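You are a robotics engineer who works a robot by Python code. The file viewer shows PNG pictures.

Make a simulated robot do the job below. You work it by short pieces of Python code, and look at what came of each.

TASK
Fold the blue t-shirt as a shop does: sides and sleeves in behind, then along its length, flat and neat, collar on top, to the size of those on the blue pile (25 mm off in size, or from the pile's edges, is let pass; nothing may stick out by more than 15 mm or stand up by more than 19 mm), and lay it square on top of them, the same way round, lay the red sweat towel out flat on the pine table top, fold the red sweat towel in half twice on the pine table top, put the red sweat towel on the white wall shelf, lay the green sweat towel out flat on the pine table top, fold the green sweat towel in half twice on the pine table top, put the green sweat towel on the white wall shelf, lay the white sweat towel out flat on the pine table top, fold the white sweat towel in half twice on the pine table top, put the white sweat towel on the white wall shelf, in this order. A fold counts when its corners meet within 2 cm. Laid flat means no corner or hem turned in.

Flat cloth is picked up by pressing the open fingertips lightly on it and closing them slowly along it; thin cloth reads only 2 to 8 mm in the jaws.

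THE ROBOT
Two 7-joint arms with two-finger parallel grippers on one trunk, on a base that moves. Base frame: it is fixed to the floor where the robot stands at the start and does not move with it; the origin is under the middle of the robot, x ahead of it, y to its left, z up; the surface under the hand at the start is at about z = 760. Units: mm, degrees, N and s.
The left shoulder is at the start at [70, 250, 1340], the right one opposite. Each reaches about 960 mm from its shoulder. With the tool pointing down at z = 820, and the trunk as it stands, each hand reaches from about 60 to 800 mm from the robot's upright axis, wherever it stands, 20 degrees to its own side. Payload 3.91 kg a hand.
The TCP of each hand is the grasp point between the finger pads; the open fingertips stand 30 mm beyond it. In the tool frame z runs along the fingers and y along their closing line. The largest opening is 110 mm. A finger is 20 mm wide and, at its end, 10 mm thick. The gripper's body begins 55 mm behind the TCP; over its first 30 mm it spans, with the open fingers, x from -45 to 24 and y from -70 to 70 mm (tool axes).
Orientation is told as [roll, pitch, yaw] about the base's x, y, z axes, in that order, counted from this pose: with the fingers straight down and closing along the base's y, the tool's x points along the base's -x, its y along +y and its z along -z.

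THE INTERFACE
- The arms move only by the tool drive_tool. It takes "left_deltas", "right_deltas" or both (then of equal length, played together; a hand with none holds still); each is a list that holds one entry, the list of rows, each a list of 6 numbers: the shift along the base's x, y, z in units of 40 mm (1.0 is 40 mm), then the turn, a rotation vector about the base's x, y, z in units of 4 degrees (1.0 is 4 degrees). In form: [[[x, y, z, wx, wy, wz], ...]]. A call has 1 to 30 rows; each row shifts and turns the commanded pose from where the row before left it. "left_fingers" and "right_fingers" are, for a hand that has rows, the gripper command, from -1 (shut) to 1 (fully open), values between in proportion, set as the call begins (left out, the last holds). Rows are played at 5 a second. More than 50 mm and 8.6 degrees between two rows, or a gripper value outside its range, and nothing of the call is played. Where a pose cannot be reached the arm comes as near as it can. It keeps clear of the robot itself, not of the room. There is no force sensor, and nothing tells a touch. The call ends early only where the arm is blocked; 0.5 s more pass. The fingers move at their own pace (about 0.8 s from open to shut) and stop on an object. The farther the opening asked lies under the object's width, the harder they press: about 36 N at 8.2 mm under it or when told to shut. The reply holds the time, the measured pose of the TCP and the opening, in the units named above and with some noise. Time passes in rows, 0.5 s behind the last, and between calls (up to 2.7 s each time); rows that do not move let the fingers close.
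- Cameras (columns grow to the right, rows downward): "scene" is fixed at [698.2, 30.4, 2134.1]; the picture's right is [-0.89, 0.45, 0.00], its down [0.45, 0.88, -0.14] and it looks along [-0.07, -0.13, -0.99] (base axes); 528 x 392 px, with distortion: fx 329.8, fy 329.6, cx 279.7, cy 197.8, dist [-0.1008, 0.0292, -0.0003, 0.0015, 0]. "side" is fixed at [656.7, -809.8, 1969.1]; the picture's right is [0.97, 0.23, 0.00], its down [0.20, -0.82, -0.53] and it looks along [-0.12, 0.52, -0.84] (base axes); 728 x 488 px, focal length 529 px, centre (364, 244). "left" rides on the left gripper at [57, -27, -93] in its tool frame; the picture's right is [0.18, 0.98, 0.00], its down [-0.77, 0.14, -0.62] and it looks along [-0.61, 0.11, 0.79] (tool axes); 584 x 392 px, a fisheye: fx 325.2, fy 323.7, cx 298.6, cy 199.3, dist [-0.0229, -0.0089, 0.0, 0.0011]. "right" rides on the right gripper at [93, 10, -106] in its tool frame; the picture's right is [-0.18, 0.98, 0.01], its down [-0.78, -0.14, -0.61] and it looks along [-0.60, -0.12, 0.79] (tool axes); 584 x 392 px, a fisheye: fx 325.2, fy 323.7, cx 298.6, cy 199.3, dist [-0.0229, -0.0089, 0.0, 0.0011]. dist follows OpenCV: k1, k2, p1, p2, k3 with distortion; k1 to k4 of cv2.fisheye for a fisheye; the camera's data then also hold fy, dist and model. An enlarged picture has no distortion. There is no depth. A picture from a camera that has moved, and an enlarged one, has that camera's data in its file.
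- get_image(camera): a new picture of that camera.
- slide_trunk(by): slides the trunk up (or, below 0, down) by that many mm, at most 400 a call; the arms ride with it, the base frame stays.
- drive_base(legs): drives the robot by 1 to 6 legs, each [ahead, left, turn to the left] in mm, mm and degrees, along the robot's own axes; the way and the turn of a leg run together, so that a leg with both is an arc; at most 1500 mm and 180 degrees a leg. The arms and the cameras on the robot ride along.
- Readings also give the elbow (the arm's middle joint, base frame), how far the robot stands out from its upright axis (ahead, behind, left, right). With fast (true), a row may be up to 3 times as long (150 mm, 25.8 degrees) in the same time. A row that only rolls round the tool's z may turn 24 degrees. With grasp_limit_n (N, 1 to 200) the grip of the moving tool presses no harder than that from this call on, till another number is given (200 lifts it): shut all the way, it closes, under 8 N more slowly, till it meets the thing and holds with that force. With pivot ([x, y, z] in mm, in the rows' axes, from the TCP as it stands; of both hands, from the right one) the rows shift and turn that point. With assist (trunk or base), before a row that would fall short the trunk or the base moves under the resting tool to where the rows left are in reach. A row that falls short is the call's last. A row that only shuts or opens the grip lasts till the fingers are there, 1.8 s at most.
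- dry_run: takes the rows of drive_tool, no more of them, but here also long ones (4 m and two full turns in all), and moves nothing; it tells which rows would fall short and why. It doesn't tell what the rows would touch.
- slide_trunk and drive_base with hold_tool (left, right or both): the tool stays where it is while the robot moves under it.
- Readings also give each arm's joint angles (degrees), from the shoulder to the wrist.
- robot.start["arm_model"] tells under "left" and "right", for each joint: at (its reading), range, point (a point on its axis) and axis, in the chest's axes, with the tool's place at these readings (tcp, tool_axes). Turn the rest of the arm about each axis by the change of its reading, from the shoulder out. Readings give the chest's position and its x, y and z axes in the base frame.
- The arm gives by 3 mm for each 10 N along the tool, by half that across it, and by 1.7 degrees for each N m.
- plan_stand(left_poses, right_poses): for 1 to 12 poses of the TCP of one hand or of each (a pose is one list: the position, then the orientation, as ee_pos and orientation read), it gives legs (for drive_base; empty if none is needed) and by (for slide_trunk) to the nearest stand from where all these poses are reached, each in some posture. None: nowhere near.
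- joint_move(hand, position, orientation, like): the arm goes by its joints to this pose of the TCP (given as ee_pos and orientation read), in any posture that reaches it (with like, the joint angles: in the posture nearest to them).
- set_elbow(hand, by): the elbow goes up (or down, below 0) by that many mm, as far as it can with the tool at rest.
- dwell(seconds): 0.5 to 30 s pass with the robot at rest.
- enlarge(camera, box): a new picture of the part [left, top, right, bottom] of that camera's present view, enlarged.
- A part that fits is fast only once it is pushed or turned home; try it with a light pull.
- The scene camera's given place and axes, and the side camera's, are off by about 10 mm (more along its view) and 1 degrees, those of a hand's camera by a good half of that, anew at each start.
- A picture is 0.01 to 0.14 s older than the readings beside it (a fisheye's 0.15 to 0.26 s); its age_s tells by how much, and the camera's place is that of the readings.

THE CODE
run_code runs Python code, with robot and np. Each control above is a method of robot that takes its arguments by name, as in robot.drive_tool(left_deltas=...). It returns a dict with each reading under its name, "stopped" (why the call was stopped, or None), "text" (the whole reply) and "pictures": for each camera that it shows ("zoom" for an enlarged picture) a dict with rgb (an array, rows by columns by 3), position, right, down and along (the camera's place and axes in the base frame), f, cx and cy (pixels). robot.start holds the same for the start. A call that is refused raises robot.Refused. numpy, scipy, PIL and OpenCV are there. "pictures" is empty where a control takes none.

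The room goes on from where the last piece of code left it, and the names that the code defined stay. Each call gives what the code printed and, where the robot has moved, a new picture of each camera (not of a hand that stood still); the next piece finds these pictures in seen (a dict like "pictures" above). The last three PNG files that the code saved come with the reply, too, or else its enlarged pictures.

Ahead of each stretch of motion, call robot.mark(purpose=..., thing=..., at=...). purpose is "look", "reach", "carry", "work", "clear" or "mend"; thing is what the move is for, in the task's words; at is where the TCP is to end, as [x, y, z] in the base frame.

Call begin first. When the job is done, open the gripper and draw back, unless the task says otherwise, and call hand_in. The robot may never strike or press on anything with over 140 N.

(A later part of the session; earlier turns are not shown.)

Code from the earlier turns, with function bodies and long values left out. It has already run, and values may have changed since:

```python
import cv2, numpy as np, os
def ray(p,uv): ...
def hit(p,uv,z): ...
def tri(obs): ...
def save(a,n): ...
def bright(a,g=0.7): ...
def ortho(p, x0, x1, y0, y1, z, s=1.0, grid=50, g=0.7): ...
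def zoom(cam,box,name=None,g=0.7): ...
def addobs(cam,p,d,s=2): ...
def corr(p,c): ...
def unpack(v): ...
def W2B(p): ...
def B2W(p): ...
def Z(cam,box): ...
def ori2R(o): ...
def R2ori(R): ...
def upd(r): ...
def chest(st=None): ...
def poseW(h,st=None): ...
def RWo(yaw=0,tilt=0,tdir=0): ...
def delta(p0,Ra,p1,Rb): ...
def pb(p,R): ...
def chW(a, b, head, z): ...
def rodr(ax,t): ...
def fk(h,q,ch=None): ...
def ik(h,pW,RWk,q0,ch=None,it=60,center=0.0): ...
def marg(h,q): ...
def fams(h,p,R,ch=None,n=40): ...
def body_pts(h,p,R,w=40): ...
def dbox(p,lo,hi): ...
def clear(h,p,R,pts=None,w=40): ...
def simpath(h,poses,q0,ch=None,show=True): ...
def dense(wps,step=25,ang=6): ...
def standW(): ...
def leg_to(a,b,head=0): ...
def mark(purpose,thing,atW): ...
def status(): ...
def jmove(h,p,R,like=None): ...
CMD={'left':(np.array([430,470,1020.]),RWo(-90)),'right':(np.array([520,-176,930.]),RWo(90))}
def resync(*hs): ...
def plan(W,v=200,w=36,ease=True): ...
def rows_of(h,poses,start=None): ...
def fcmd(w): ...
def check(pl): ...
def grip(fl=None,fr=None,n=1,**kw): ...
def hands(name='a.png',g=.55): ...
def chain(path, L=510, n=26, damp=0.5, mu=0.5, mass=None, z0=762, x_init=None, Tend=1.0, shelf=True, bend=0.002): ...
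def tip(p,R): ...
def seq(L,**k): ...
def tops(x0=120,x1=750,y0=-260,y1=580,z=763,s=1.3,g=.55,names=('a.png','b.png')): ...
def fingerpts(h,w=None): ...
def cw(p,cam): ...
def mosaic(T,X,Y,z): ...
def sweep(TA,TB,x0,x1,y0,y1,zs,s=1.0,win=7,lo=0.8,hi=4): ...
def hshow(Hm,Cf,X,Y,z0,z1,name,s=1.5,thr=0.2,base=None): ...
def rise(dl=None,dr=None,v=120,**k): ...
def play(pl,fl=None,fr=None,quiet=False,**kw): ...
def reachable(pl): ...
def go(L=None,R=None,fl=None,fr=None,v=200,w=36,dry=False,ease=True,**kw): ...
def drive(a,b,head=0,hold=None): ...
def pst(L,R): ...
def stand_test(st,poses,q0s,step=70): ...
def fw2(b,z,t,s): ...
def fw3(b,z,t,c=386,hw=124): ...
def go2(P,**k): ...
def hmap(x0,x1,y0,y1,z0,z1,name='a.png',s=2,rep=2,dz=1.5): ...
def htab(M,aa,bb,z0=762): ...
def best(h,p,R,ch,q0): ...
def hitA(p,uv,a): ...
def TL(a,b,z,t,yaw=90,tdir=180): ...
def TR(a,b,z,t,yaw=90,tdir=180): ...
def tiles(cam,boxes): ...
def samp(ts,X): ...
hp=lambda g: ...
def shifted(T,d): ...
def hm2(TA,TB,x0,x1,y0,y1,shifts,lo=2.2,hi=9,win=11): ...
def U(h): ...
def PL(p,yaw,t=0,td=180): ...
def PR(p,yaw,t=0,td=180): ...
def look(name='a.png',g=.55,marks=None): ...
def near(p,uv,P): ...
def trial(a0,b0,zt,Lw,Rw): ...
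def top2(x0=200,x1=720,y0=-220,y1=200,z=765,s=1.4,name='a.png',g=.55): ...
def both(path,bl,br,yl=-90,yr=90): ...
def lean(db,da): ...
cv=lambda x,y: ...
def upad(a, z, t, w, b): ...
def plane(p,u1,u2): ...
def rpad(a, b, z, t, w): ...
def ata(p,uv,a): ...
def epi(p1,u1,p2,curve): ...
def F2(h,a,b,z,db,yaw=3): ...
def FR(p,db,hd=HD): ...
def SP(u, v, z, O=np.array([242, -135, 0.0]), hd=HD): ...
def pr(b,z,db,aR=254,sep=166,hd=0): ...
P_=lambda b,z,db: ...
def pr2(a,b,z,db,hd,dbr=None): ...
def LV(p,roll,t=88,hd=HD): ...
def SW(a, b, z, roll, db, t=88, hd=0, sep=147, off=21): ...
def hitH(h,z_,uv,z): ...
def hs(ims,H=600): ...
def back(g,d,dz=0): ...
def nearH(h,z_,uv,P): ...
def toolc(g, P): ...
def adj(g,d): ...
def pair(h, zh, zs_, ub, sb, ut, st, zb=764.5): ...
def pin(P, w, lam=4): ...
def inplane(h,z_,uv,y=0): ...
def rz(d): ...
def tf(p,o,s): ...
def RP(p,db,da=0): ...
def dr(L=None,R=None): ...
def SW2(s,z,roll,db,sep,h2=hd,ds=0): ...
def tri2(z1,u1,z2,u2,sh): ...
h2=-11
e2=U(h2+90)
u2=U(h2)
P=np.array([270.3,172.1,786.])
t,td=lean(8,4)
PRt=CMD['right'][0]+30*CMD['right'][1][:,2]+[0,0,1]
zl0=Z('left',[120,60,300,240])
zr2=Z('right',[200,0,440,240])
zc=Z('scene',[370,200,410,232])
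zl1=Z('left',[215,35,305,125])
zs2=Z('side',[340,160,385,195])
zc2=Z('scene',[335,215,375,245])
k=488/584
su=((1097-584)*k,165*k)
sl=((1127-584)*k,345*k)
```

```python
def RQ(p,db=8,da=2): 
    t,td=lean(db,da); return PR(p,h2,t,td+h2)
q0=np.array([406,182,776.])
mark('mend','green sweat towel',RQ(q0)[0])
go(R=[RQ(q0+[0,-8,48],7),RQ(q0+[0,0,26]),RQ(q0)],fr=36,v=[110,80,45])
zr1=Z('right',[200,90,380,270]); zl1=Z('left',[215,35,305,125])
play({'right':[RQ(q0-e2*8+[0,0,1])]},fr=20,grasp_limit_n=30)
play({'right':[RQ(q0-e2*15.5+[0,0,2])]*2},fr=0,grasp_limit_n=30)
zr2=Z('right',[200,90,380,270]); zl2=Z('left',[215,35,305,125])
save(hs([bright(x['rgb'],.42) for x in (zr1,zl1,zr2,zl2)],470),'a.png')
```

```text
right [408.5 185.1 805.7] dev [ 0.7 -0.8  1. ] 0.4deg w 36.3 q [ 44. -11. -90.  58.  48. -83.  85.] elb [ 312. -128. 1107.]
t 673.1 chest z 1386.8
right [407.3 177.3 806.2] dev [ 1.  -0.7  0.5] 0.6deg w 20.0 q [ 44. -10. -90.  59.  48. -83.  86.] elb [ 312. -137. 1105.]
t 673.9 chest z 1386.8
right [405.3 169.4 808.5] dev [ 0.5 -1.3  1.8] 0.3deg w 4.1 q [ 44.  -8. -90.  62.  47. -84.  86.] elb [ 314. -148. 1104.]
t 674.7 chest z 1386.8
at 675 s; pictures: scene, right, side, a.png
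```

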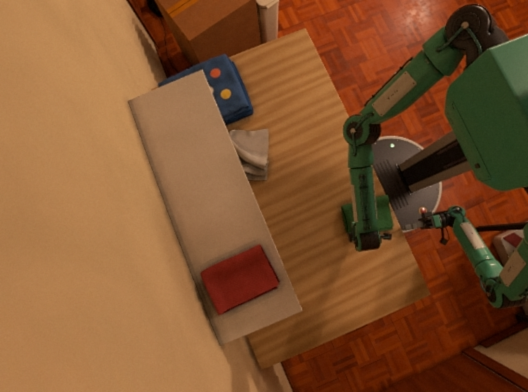

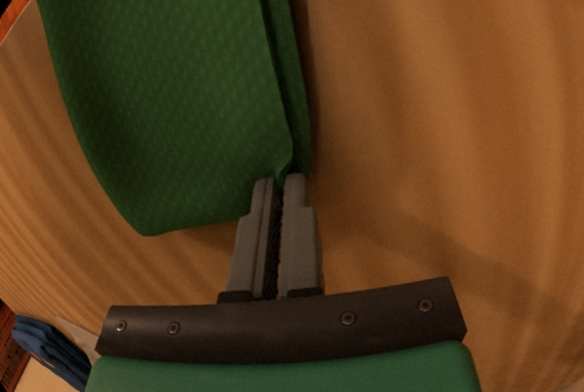

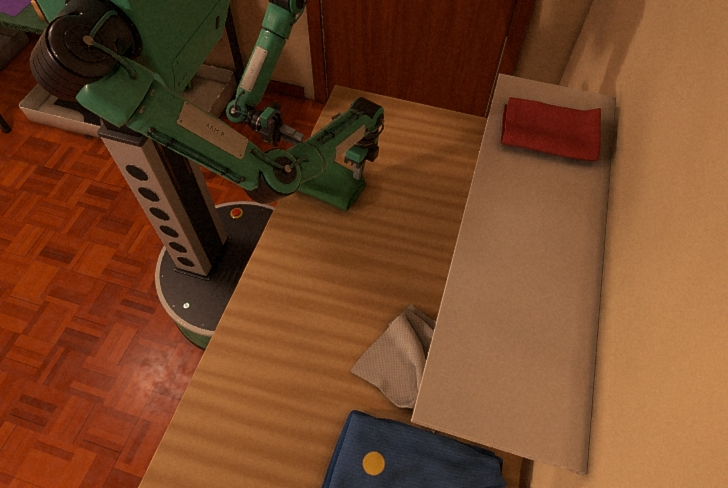

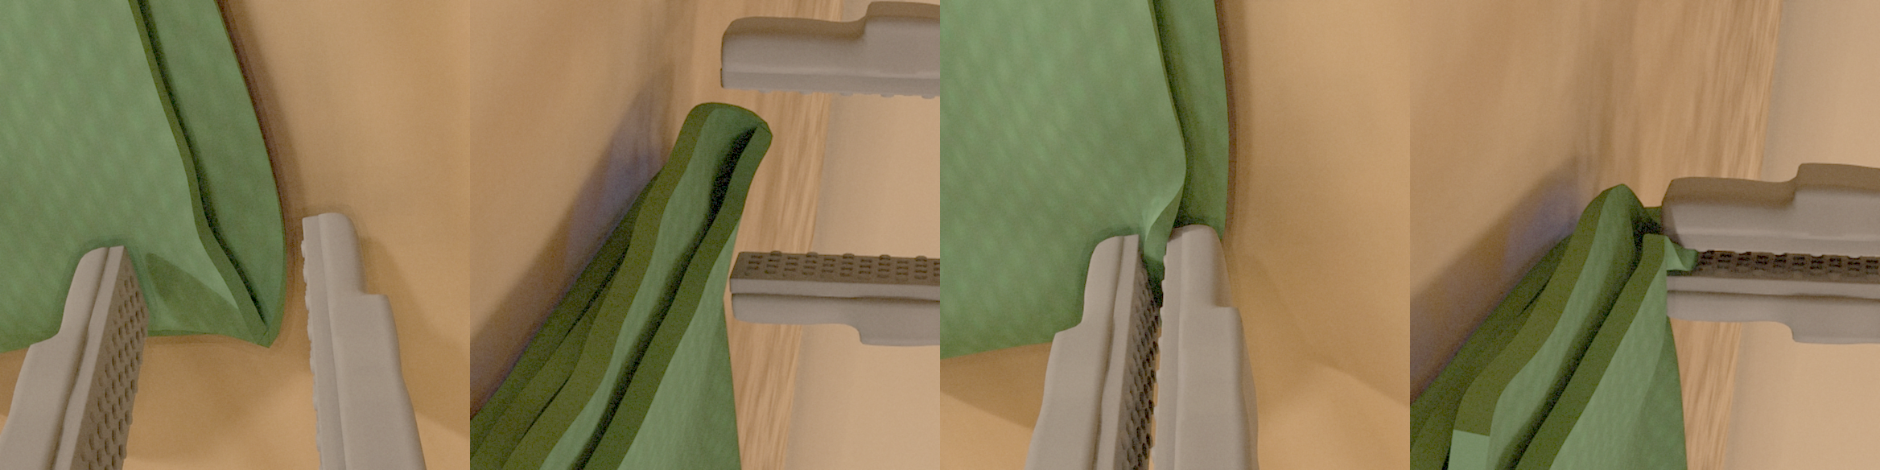

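```python
wp=[(405,157,803),(409,134,832),(412,140,818),(412,152,798),(412,159,785)]
go(R=[RQ(p) for p in wp],v=[60,70,50,50,40])
zr2=Z('right',[200,60,410,270]); zl2=Z('left',[205,35,305,135]); zs2=Z('side',[335,160,385,215])
save(hs([bright(x['rgb'],.42) for x in (zr2,zl2,zs2)],520),'a.png')
a_,b_=top2(190,480,-20,260,772,2.2,'b.png')
```

```text
right [414.  162.1 814.4] dev [ 0.2 -0.8  0.7] 0.5deg w 3.7 q [ 44.  -7. -89.  63.  48. -84.  85.] elb [ 318. -154. 1105.]
t 677.5 chest z 1386.4
at 677 s; pictures: scene, right, side, a.png, b.png
```

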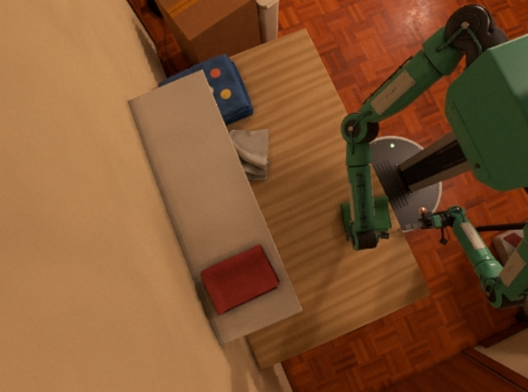

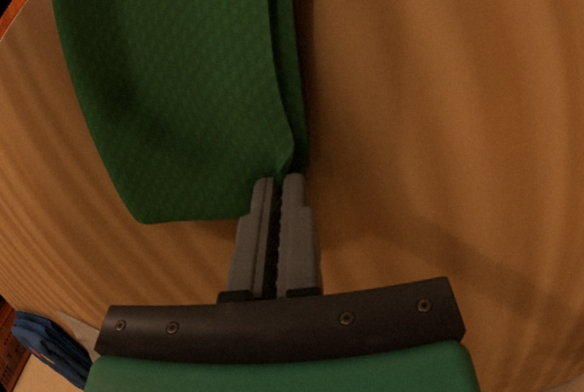

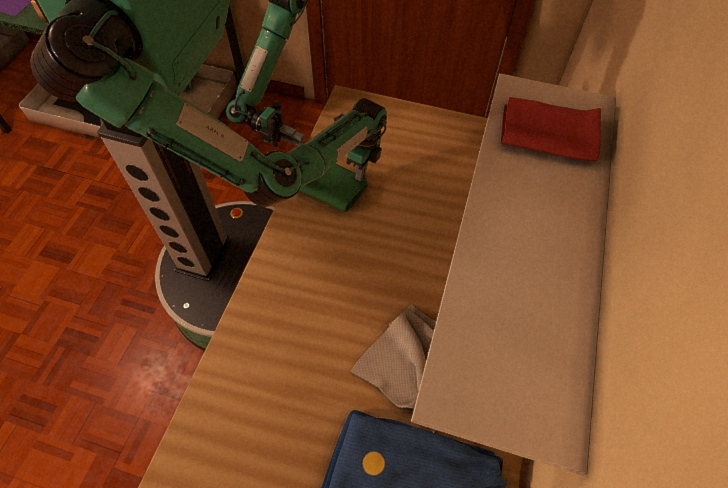

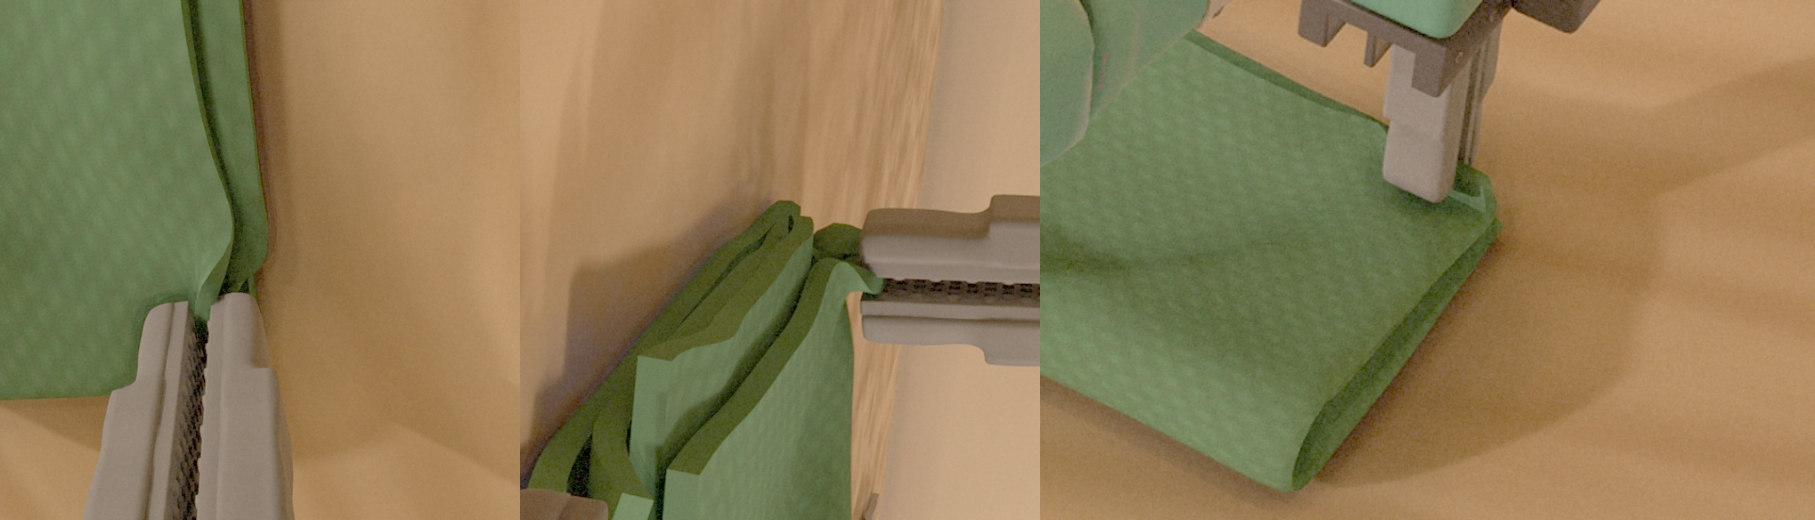

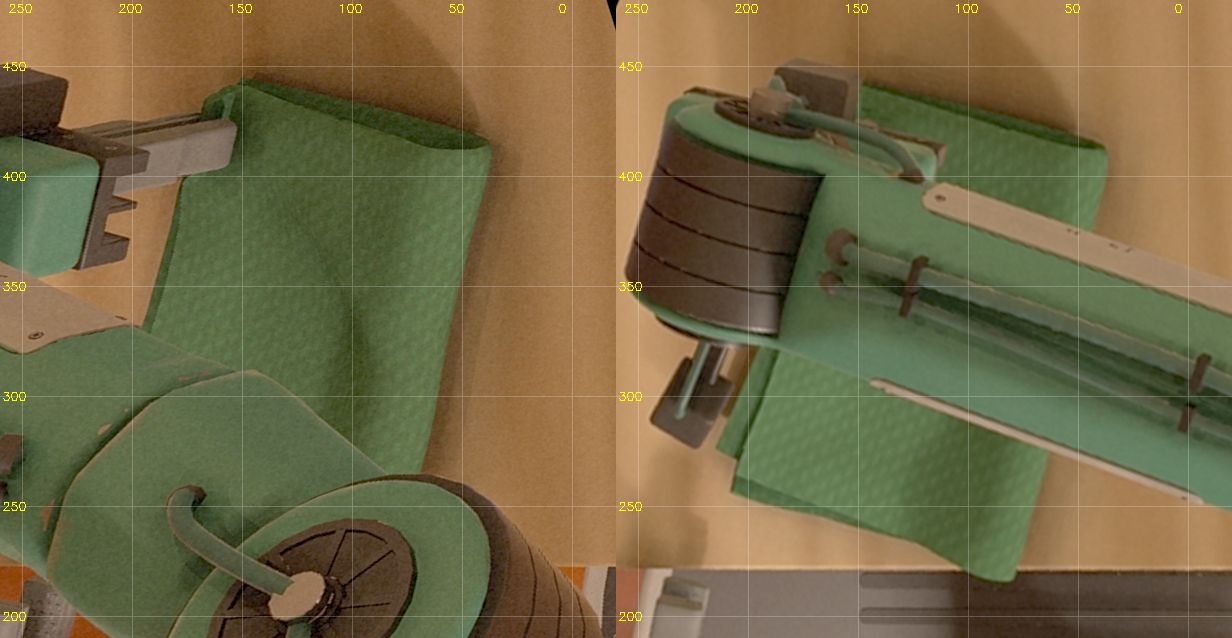

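```python
zl2=Z('left',[185,60,295,170]); zc=Z('scene',[365,205,405,237]); 
save(hs([bright(zl2['rgb'],.38),bright(zc['rgb'],.45)],700),'a.png')
zl3=Z('left',[235,55,290,105]); zs2=Z('side',[345,165,378,190]); zr2=Z('right',[240,120,330,210])
save(hs([bright(x['rgb'],.4) for x in (zl3,zs2,zr2)],520),'b.png')
zl4=Z('left',[170,180,270,300]); save(bright(zl4['rgb'],.4),'c.png')
```

```text
at 677 s; pictures: a.png, b.png, c.png
```

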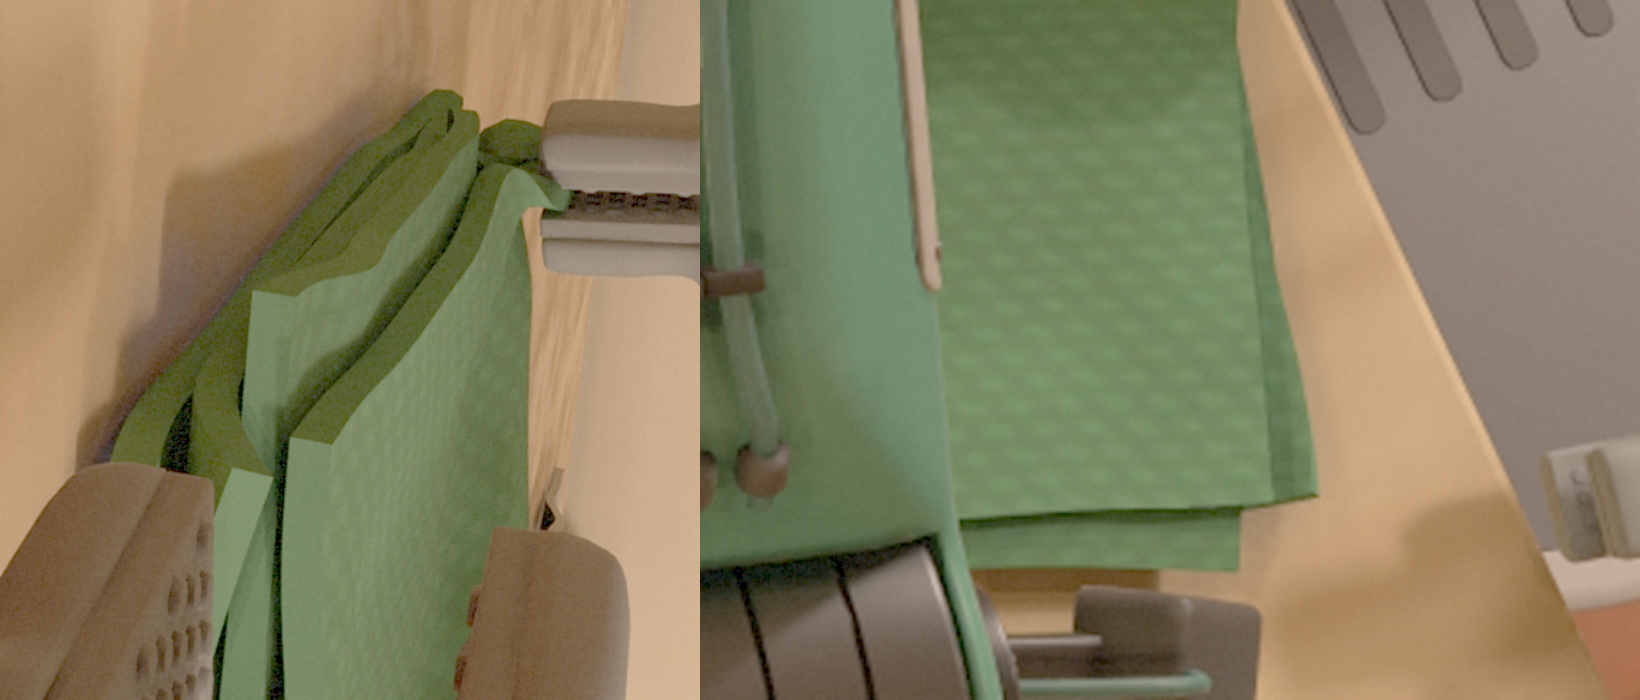

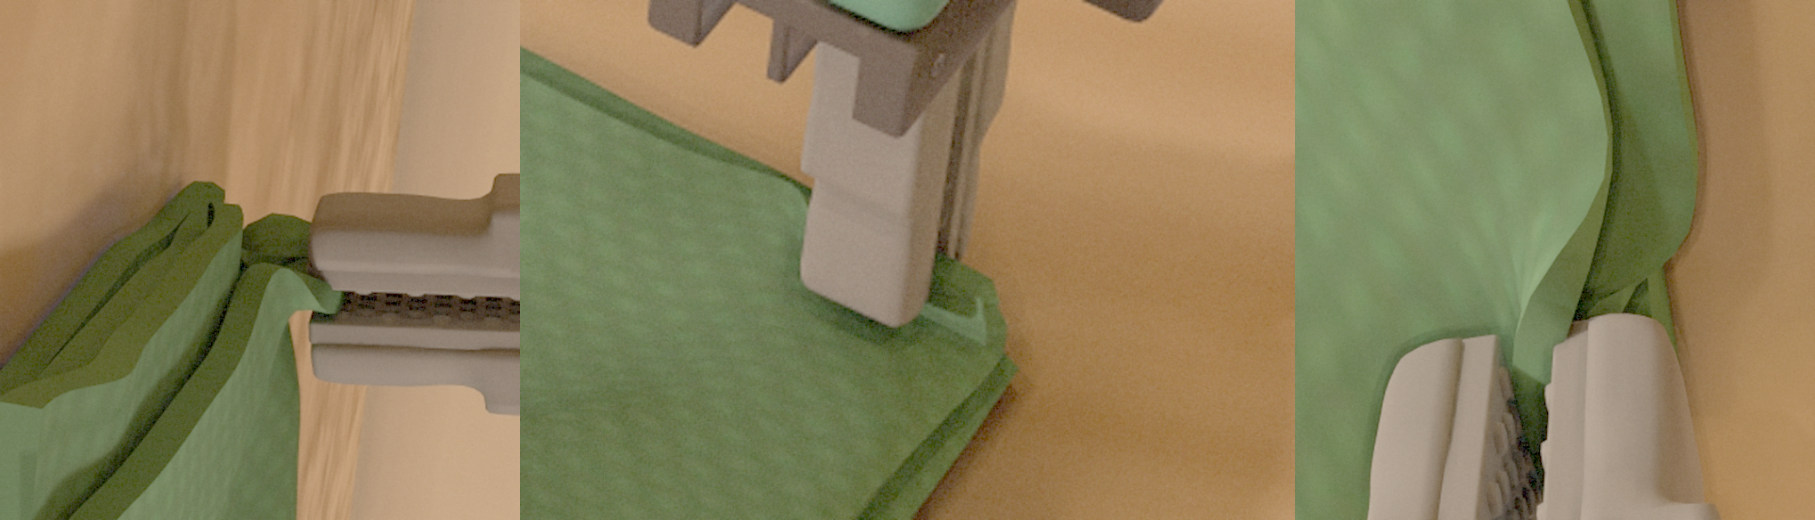

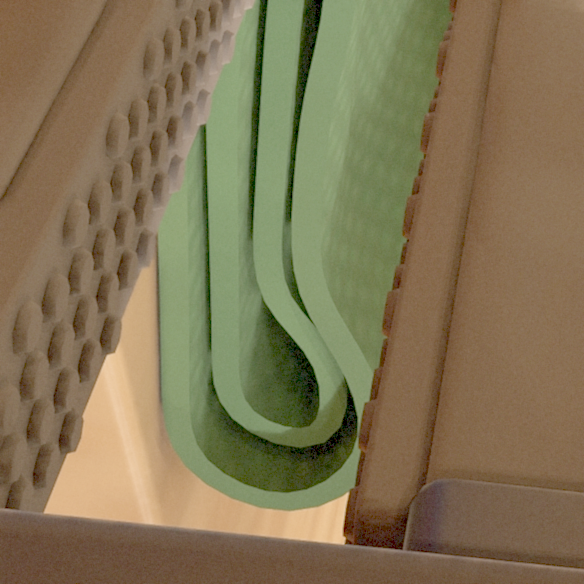

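```python
mark('clear','green sweat towel',RQ([400,120,850],5)[0])
play({'right':[RQ([412,160,787]),RQ([412,162,792])]},fr=24)
go(R=[RQ([412,160,815]),RQ([418,100,850],5,0)],v=[60,120])
zl2=Z('left',[185,50,305,170]); zc=Z('scene',[365,205,405,237]); zr2=Z('right',[200,0,480,260])
save(hs([bright(zl2['rgb'],.38),bright(zc['rgb'],.45),bright(zr2['rgb'],.45)],560),'a.png')
a_,b_=top2(190,480,-20,260,772,2.2,'b.png')
```

```text
right [414.7 164.9 821.2] dev [ 0.9 -1.   0.5] 0.5deg w 23.7 q [ 45.  -7. -89.  64.  48. -85.  86.] elb [ 320. -153. 1107.]
t 678.1 chest z 1386.4
right [419.3 102.  879. ] dev [ 0.8 -0.6  0.1] 0.5deg w 23.7 q [ 47.   5. -86.  84.  48. -90.  90.] elb [ 337. -240. 1117.]
t 679.8 chest z 1387.3
at 680 s; pictures: scene, right, side, a.png, b.png
```

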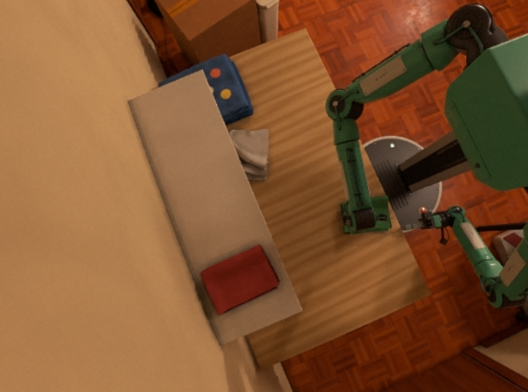

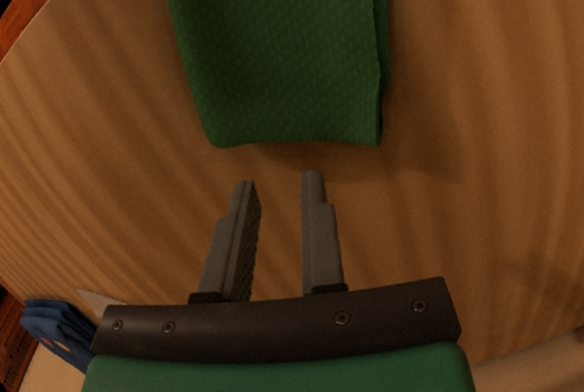

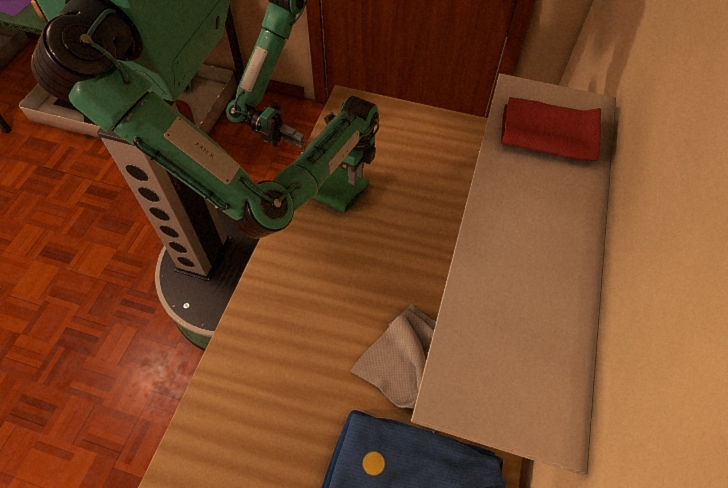

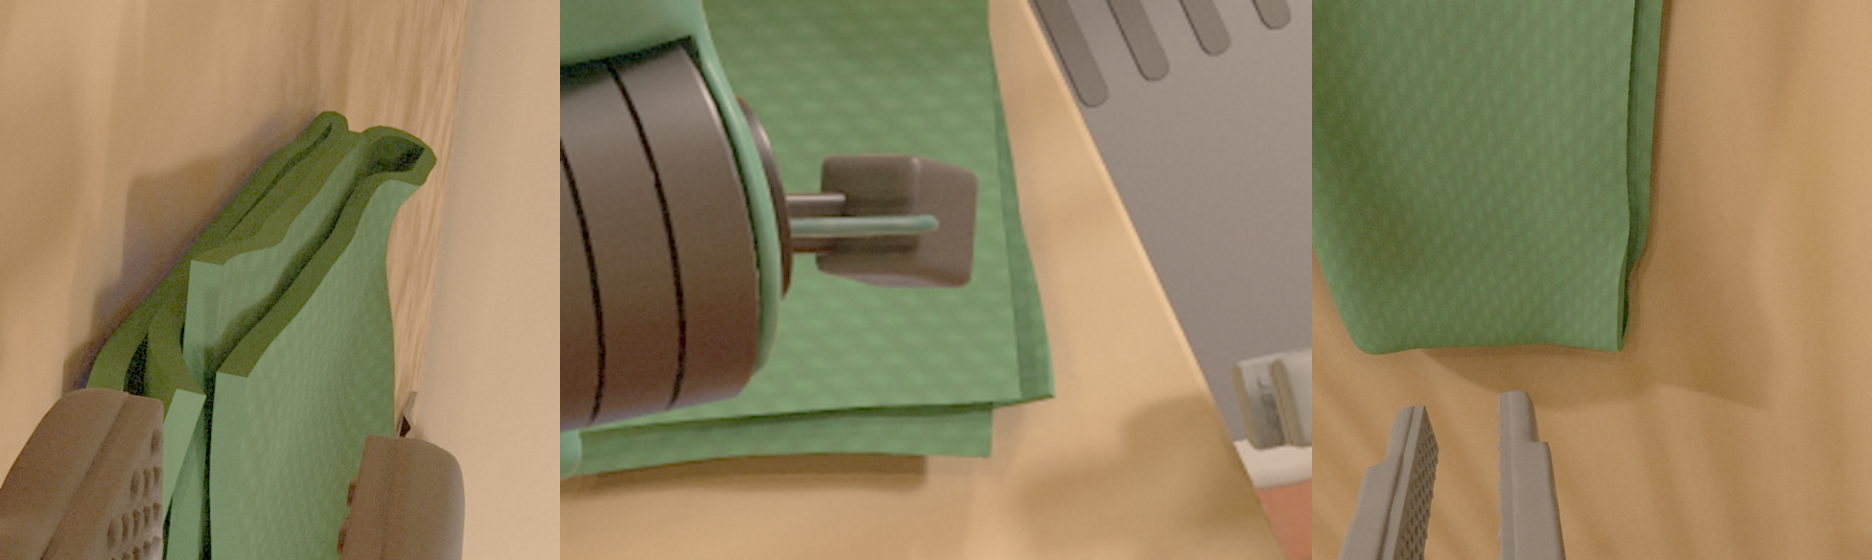

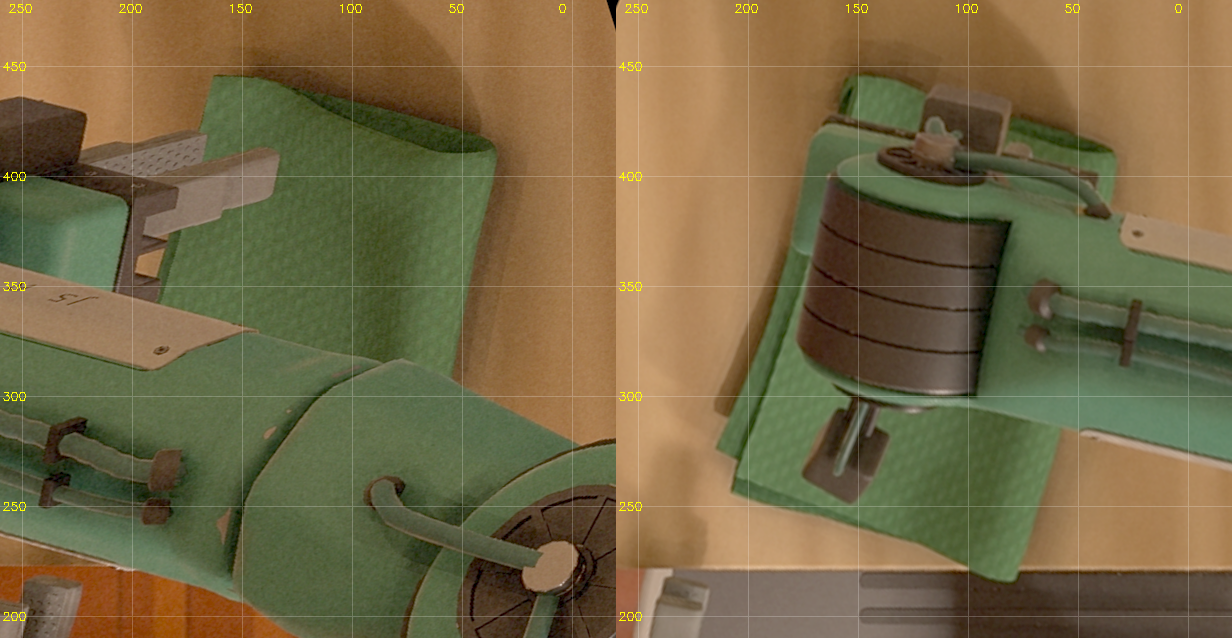

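```python
k=584/560; kc=393/560
def sc(x,y): return ((x-560)*kc,y*kc)
for n,u1,u2 in (('3',(222,264),(990,456)),('4',(248,377),(1020,401)),('2',(205,394),(1054,396))):
    print(n,tri2(zl2,(u1[0]*k,u1[1]*k),zc,sc(*u2),np.array([-5,3,-3.7])))
print('3 low',ata(zl2,(190*k,261*k),281))
print('static side edge',[hitH('left',zl2,(x*k,y*k),763.7) for x,y in ((88,385),(105,345),(150,300),(200,245),(320,115))])
print('l3 edge',[hit(zc,sc(x,y),776) for x,y in ((990,456),(900,452),(800,455),(700,462),(590,474))])
print('l4 edge',[hit(zc,sc(x,y),781) for x,y in ((1020,401),(900,406),(800,412),(700,420))])
status()
```

```text
3 (array([277.5, 215.7, 773.7]), array([-0.2,  7.4]))
4 (array([267.1, 205.8, 779.8]), array([-0.1,  4.5]))
2 (array([258.1, 208.4, 776. ]), array([-0.1,  6.5]))
3 low [281.  214.2 773.4]
static side edge [array([261.4, 201.6, 763.7]), array([269.1, 202.5, 763.7]), array([289.9, 195.9, 763.7]), array([318.9, 187.7, 763.7]), array([433.6, 154.4, 763.7])]
l3 edge [array([277.7, 214.6, 776. ]), array([296.9, 205.5, 776. ]), array([319., 197., 776.]), array([341.5, 189.3, 776. ]), array([366.7, 181.7, 776. ])]
l4 edge [array([267.1, 205.2, 781. ]), array([293.7, 195.3, 781. ]), array([316.1, 187.4, 781. ]), array([338.6, 180. , 781. ])]
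left [194.  230.1 798.9] ori [  86.9   -0.  -100.9] w 18.9 q [   9.3   39.3 -109.4   88.7  -87.4  -93.2   41.7] elb [  88.3  515.8 1068.8]
right [419.3 102.  879. ] ori [ -5.3   0.4 -10.8] w 23.7 q [ 47.4   5.3 -86.5  83.7  48.1 -89.9  89.8] elb [ 336.6 -240.4 1117.1]
stand [-24.7  27.4  -0.1] chest z 1387.3 t 679.8 stopped None
at 680 s; pictures: none, as the robot has not moved
```

```python
h3=-18; u3=U(h3); e3=U(h3+90); P3=np.array([299.2,205.8,776.])
mark('mend','green sweat towel',LV(P3,0,60,h3)[0])
go(L=[LV(P3-u3*58+e3*3+[0,0,12],0,66,h3),LV(P3-u3*24+[0,0,1],0,60,h3)],fl=22,v=60)
zl1=Z('left',[170,50,310,190]); zc=Z('scene',[365,205,405,237])
save(hs([bright(zl1['rgb'],.38),bright(zc['rgb'],.45)],584),'a.png')
```

```text
left [249.7 222.2 796.2] dev [-2.   1.   0.5] 0.3deg w 21.7 q [  20.   48. -109.  106.  -62.  -67.   28.] elb [ 134.  561. 1119.]
t 681.9 chest z 1386.9
at 682 s; pictures: scene, left, side, a.png
```

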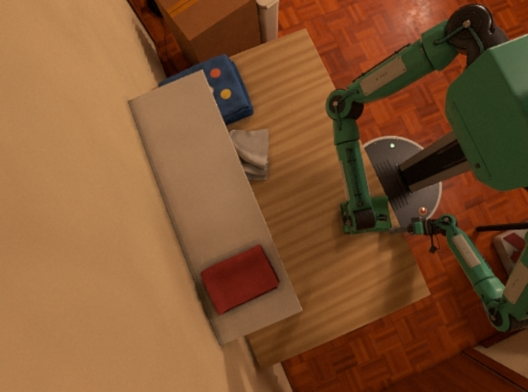

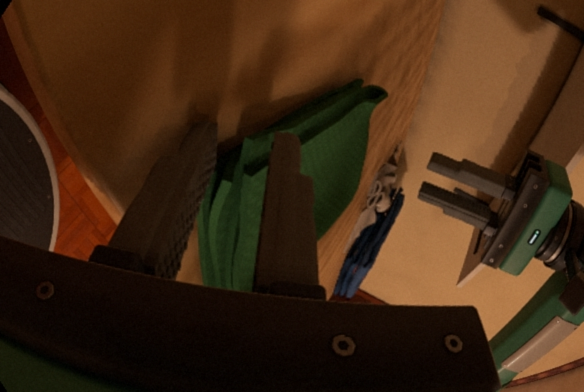

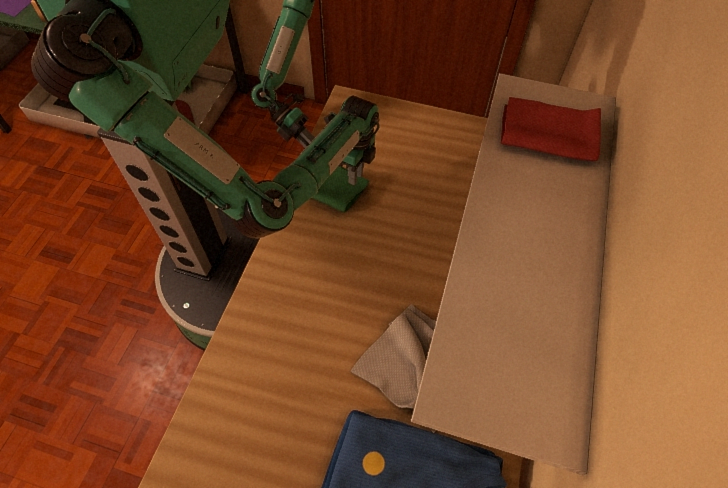

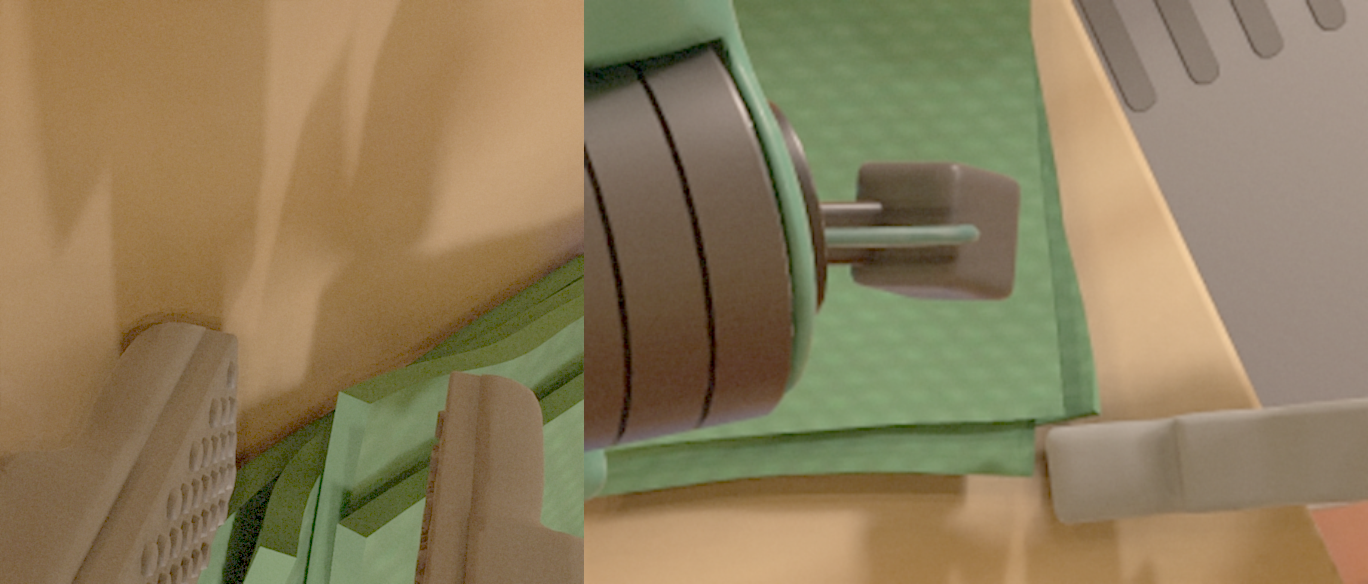

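```python
go(L=[LV(P3+e3*0.3+[0,0,1.5],0,60,h3)],v=30)
zl1=Z('left',[170,70,310,210]); zc=Z('scene',[365,205,405,237])
save(hs([bright(zl1['rgb'],.38),bright(zc['rgb'],.45)],584),'a.png')
```

```text
left [272.4 214.9 796.2] dev [-2.2  0.8  0. ] 0.3deg w 21.7 q [  22.   47. -109.  105.  -59.  -65.   27.] elb [ 147.  556. 1119.]
t 683.5 chest z 1387.5
at 683 s; pictures: scene, left, side, a.png
```

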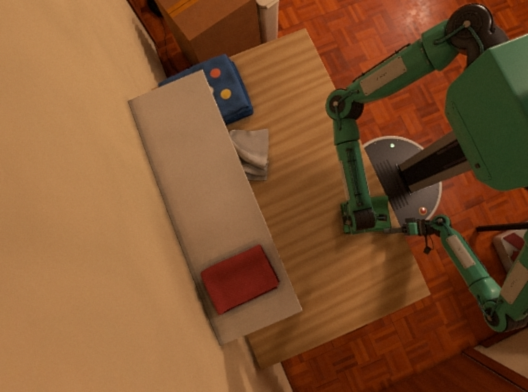

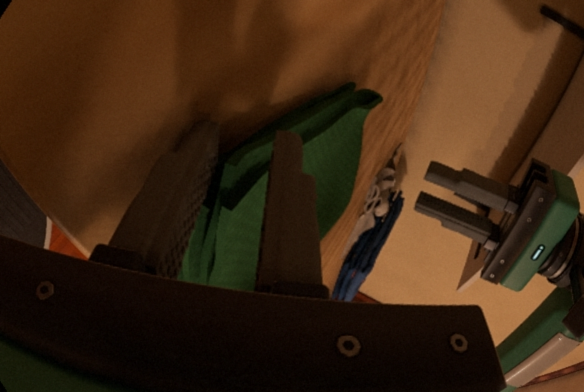

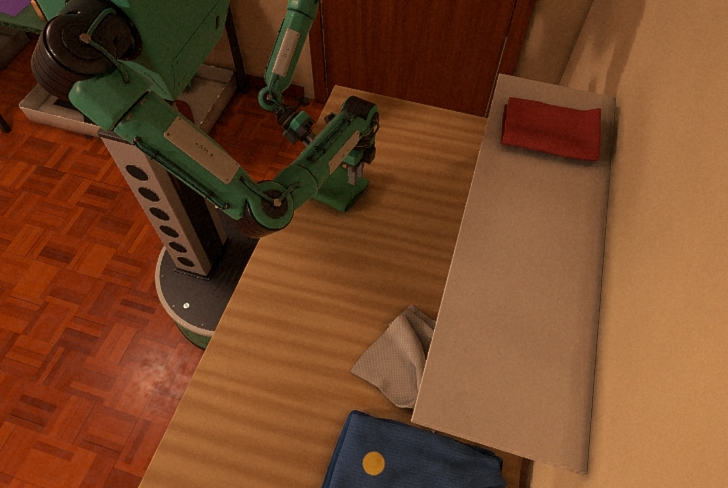

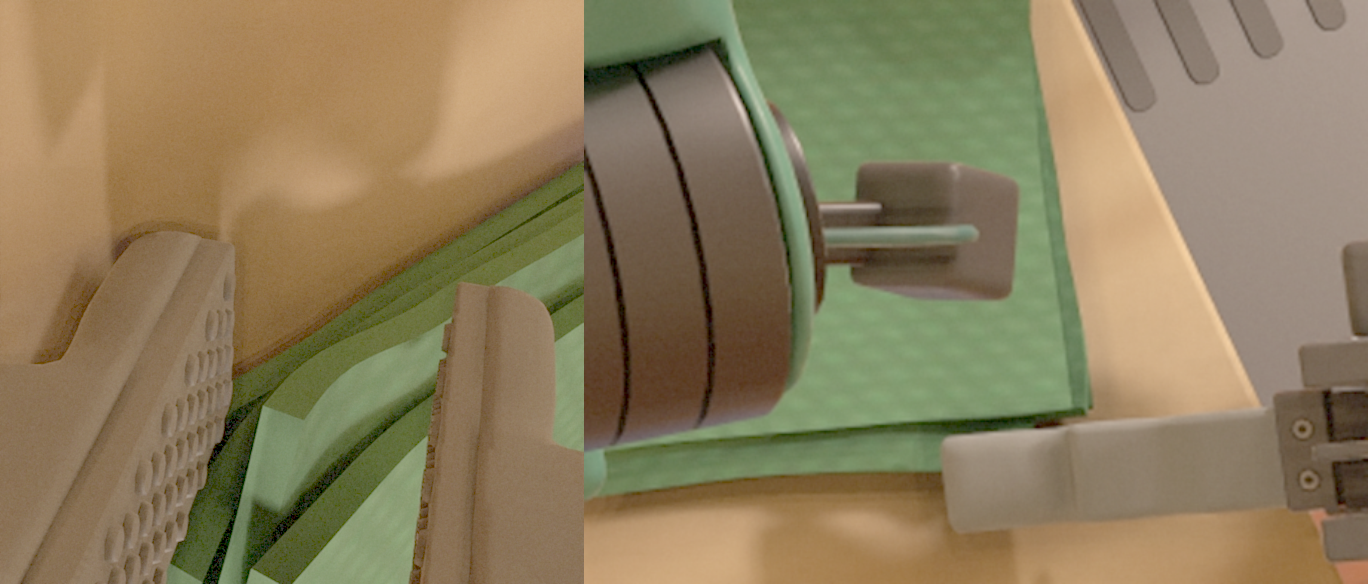

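```python
grip(fl=0,n=3,grasp_limit_n=30)
Pc=P3+[-1.5,0.5,1.5]
wp=[(2,-6,18),(3,-22,42),(-6,-17,30),(-11.5,-10,12),(-13,-7.5,4)]
go(L=[LV(Pc+u3*a+e3*b+[0,0,z],0,62+2*i,h3) for i,(a,b,z) in enumerate(wp)],v=45)
zl1=Z('left',[170,70,330,230]); zc=Z('scene',[365,205,405,237])
save(hs([bright(zl1['rgb'],.38),bright(zc['rgb'],.45)],584),'a.png')
a_,b_=top2(190,480,-20,260,772,2.2,'b.png')
```

```text
left [273.6 214.6 795.8] dev [-0.9  0.5 -0.4] 0.3deg w 3.4 q [  22.   47. -109.  105.  -59.  -65.   27.] elb [ 147.  555. 1119.]
t 684.8 chest z 1387.5
left [254.9 212.  794.6] dev [-1.3  0.1 -0.9] 0.2deg w 2.7 q [  18.   44. -109.   99.  -72.  -72.   34.] elb [ 131.  543. 1102.]
t 687.8 chest z 1387.8
at 688 s; pictures: scene, left, side, a.png, b.png
```

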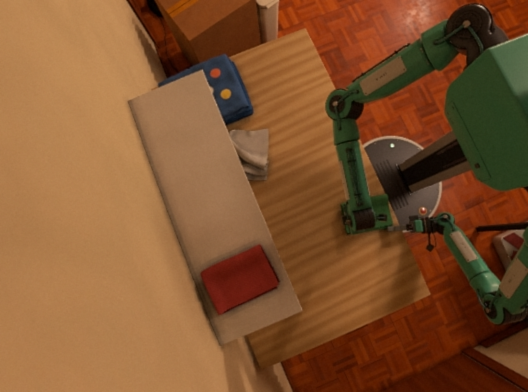

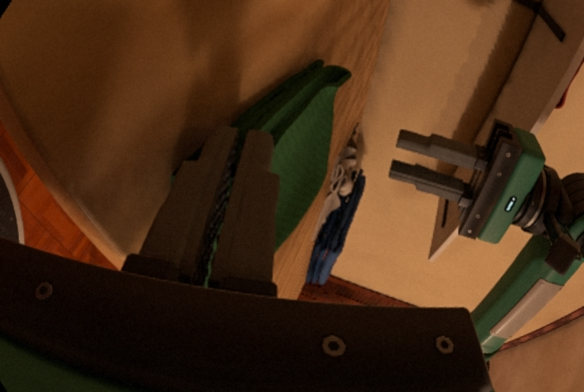

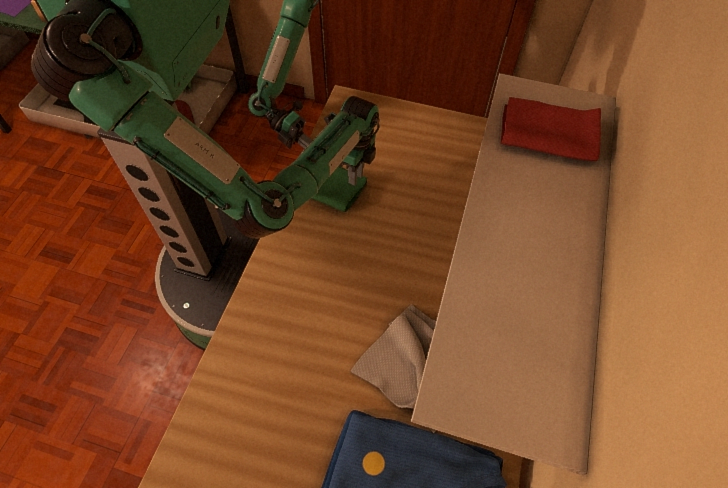

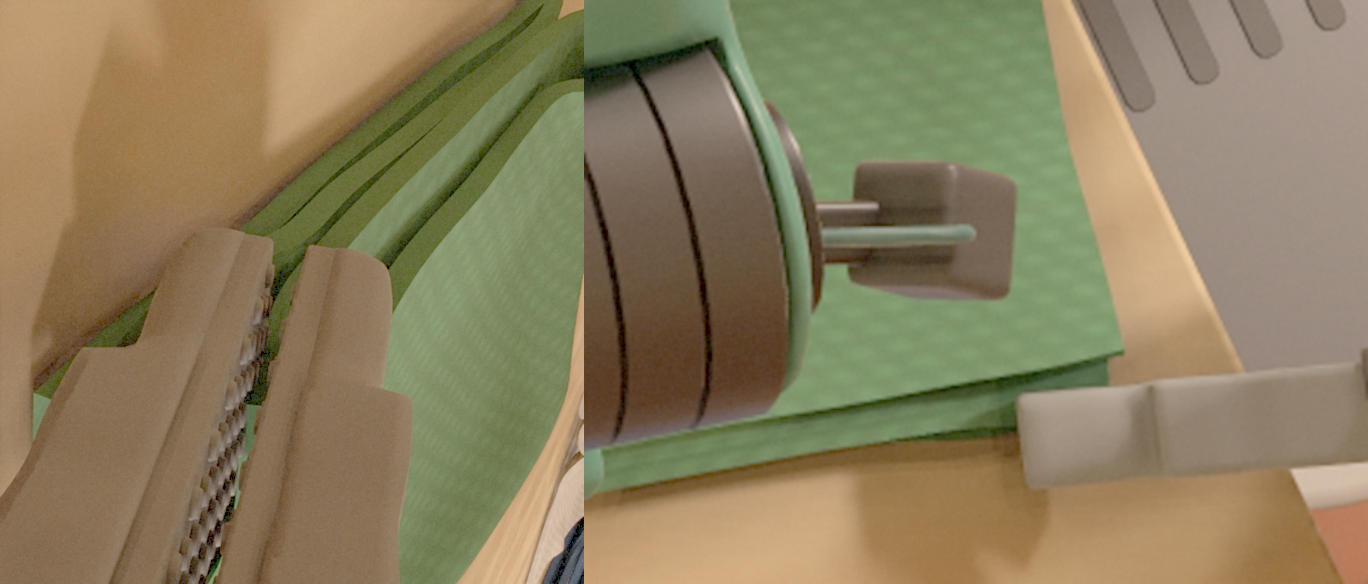

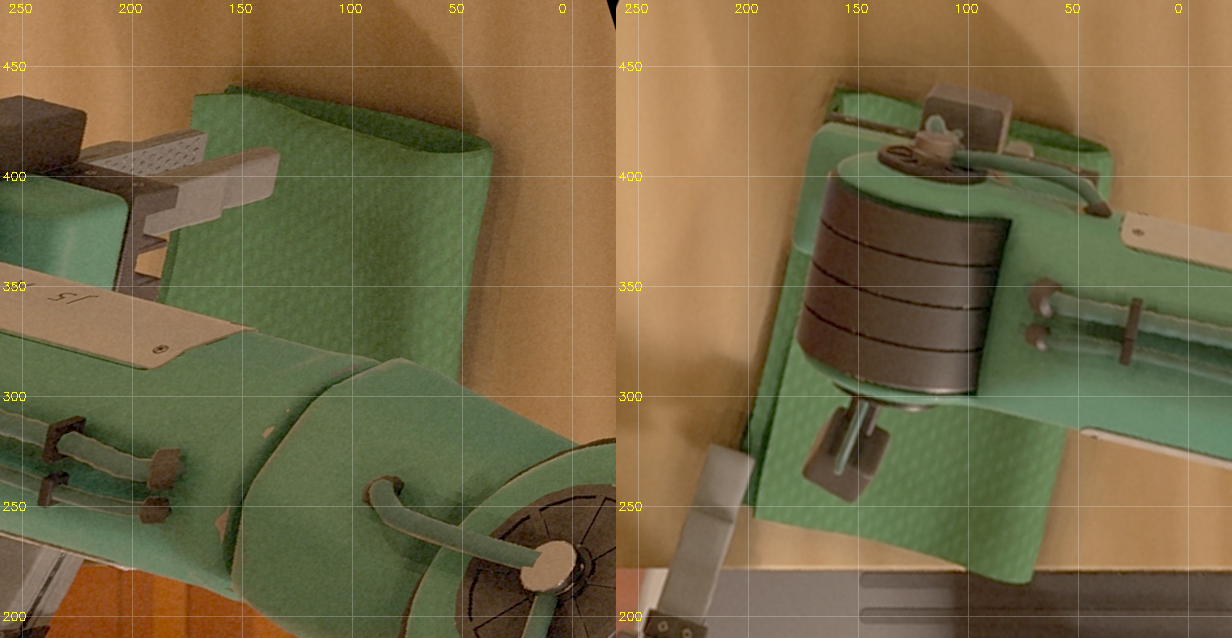

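```python
k=393/584
print('4',[hit(zc,((1123-584)*k,352*k),z) for z in (782,790)],'3 hem',hit(zc,((1108-584)*k,375*k),783))
print('1 (left frame)',hitH('left',zl1,(34,393),763.7),'edge',hitH('left',zl1,(245,232),763.7))
p,R_=poseW('left'); print('tips',p+30*R_[:,2]-[0,0,3.7])
zl0=Z('left',[140,140,220,220]); save(bright(zl0['rgb'],.35),'a.png')
```

```text
4 [array([248.7, 196.8, 782. ]), array([251.3, 196.2, 790. ])] 3 hem [254.4 200.1 783. ]
1 (left frame) [257.7 204.3 763.7] edge [301.5 191.4 763.7]
tips [281.7 203.3 780.6]
at 688 s; pictures: a.png
```

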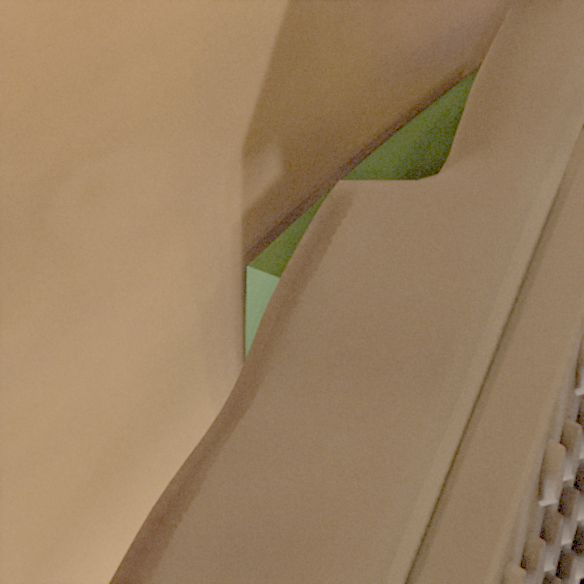

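```python
Pd=Pc+u3*-13+e3*-7.5+[0,0,4]
mark('clear','green sweat towel',LV([175,190,790],0,87,-8)[0])
play({'left':[LV(Pd+e3*1.5+[0,0,1],0,70,h3),LV(Pd+e3*3+[0,0,2],0,70,h3)]},fl=15)
go(L=[LV(Pd+e3*18-u3*4+[0,0,2],0,70,h3),LV(Pd+e3*22-u3*50+[0,0,12],0,76,-15),LV([180,190,792],0,87,-10)],v=[35,80,100])
upd(robot.dwell(seconds=1.5))
zl1=Z('left',[170,50,330,210]); zc=Z('scene',[365,205,405,237])
save(hs([bright(zl1['rgb'],.38),bright(zc['rgb'],.45)],584),'a.png')
a_,b_=top2(190,480,-20,260,772,2.2,'b.png')
```

```text
left [256.9 215.4 797.1] dev [-0.3  0.7 -0.4] 0.2deg w 14.7 q [  19.   45. -109.  100.  -72.  -72.   34.] elb [ 131.  546. 1104.]
t 688.6 chest z 1387.8
left [149.9 195.6 797. ] dev [-0.6  0.4 -0.3] 0.4deg w 14.7 q [   5.   35. -109.   87.  -89.  -97.   38.] elb [  64.  490. 1048.]
t 691.0 chest z 1386.9
at 693 s; pictures: scene, left, side, a.png, b.png
```

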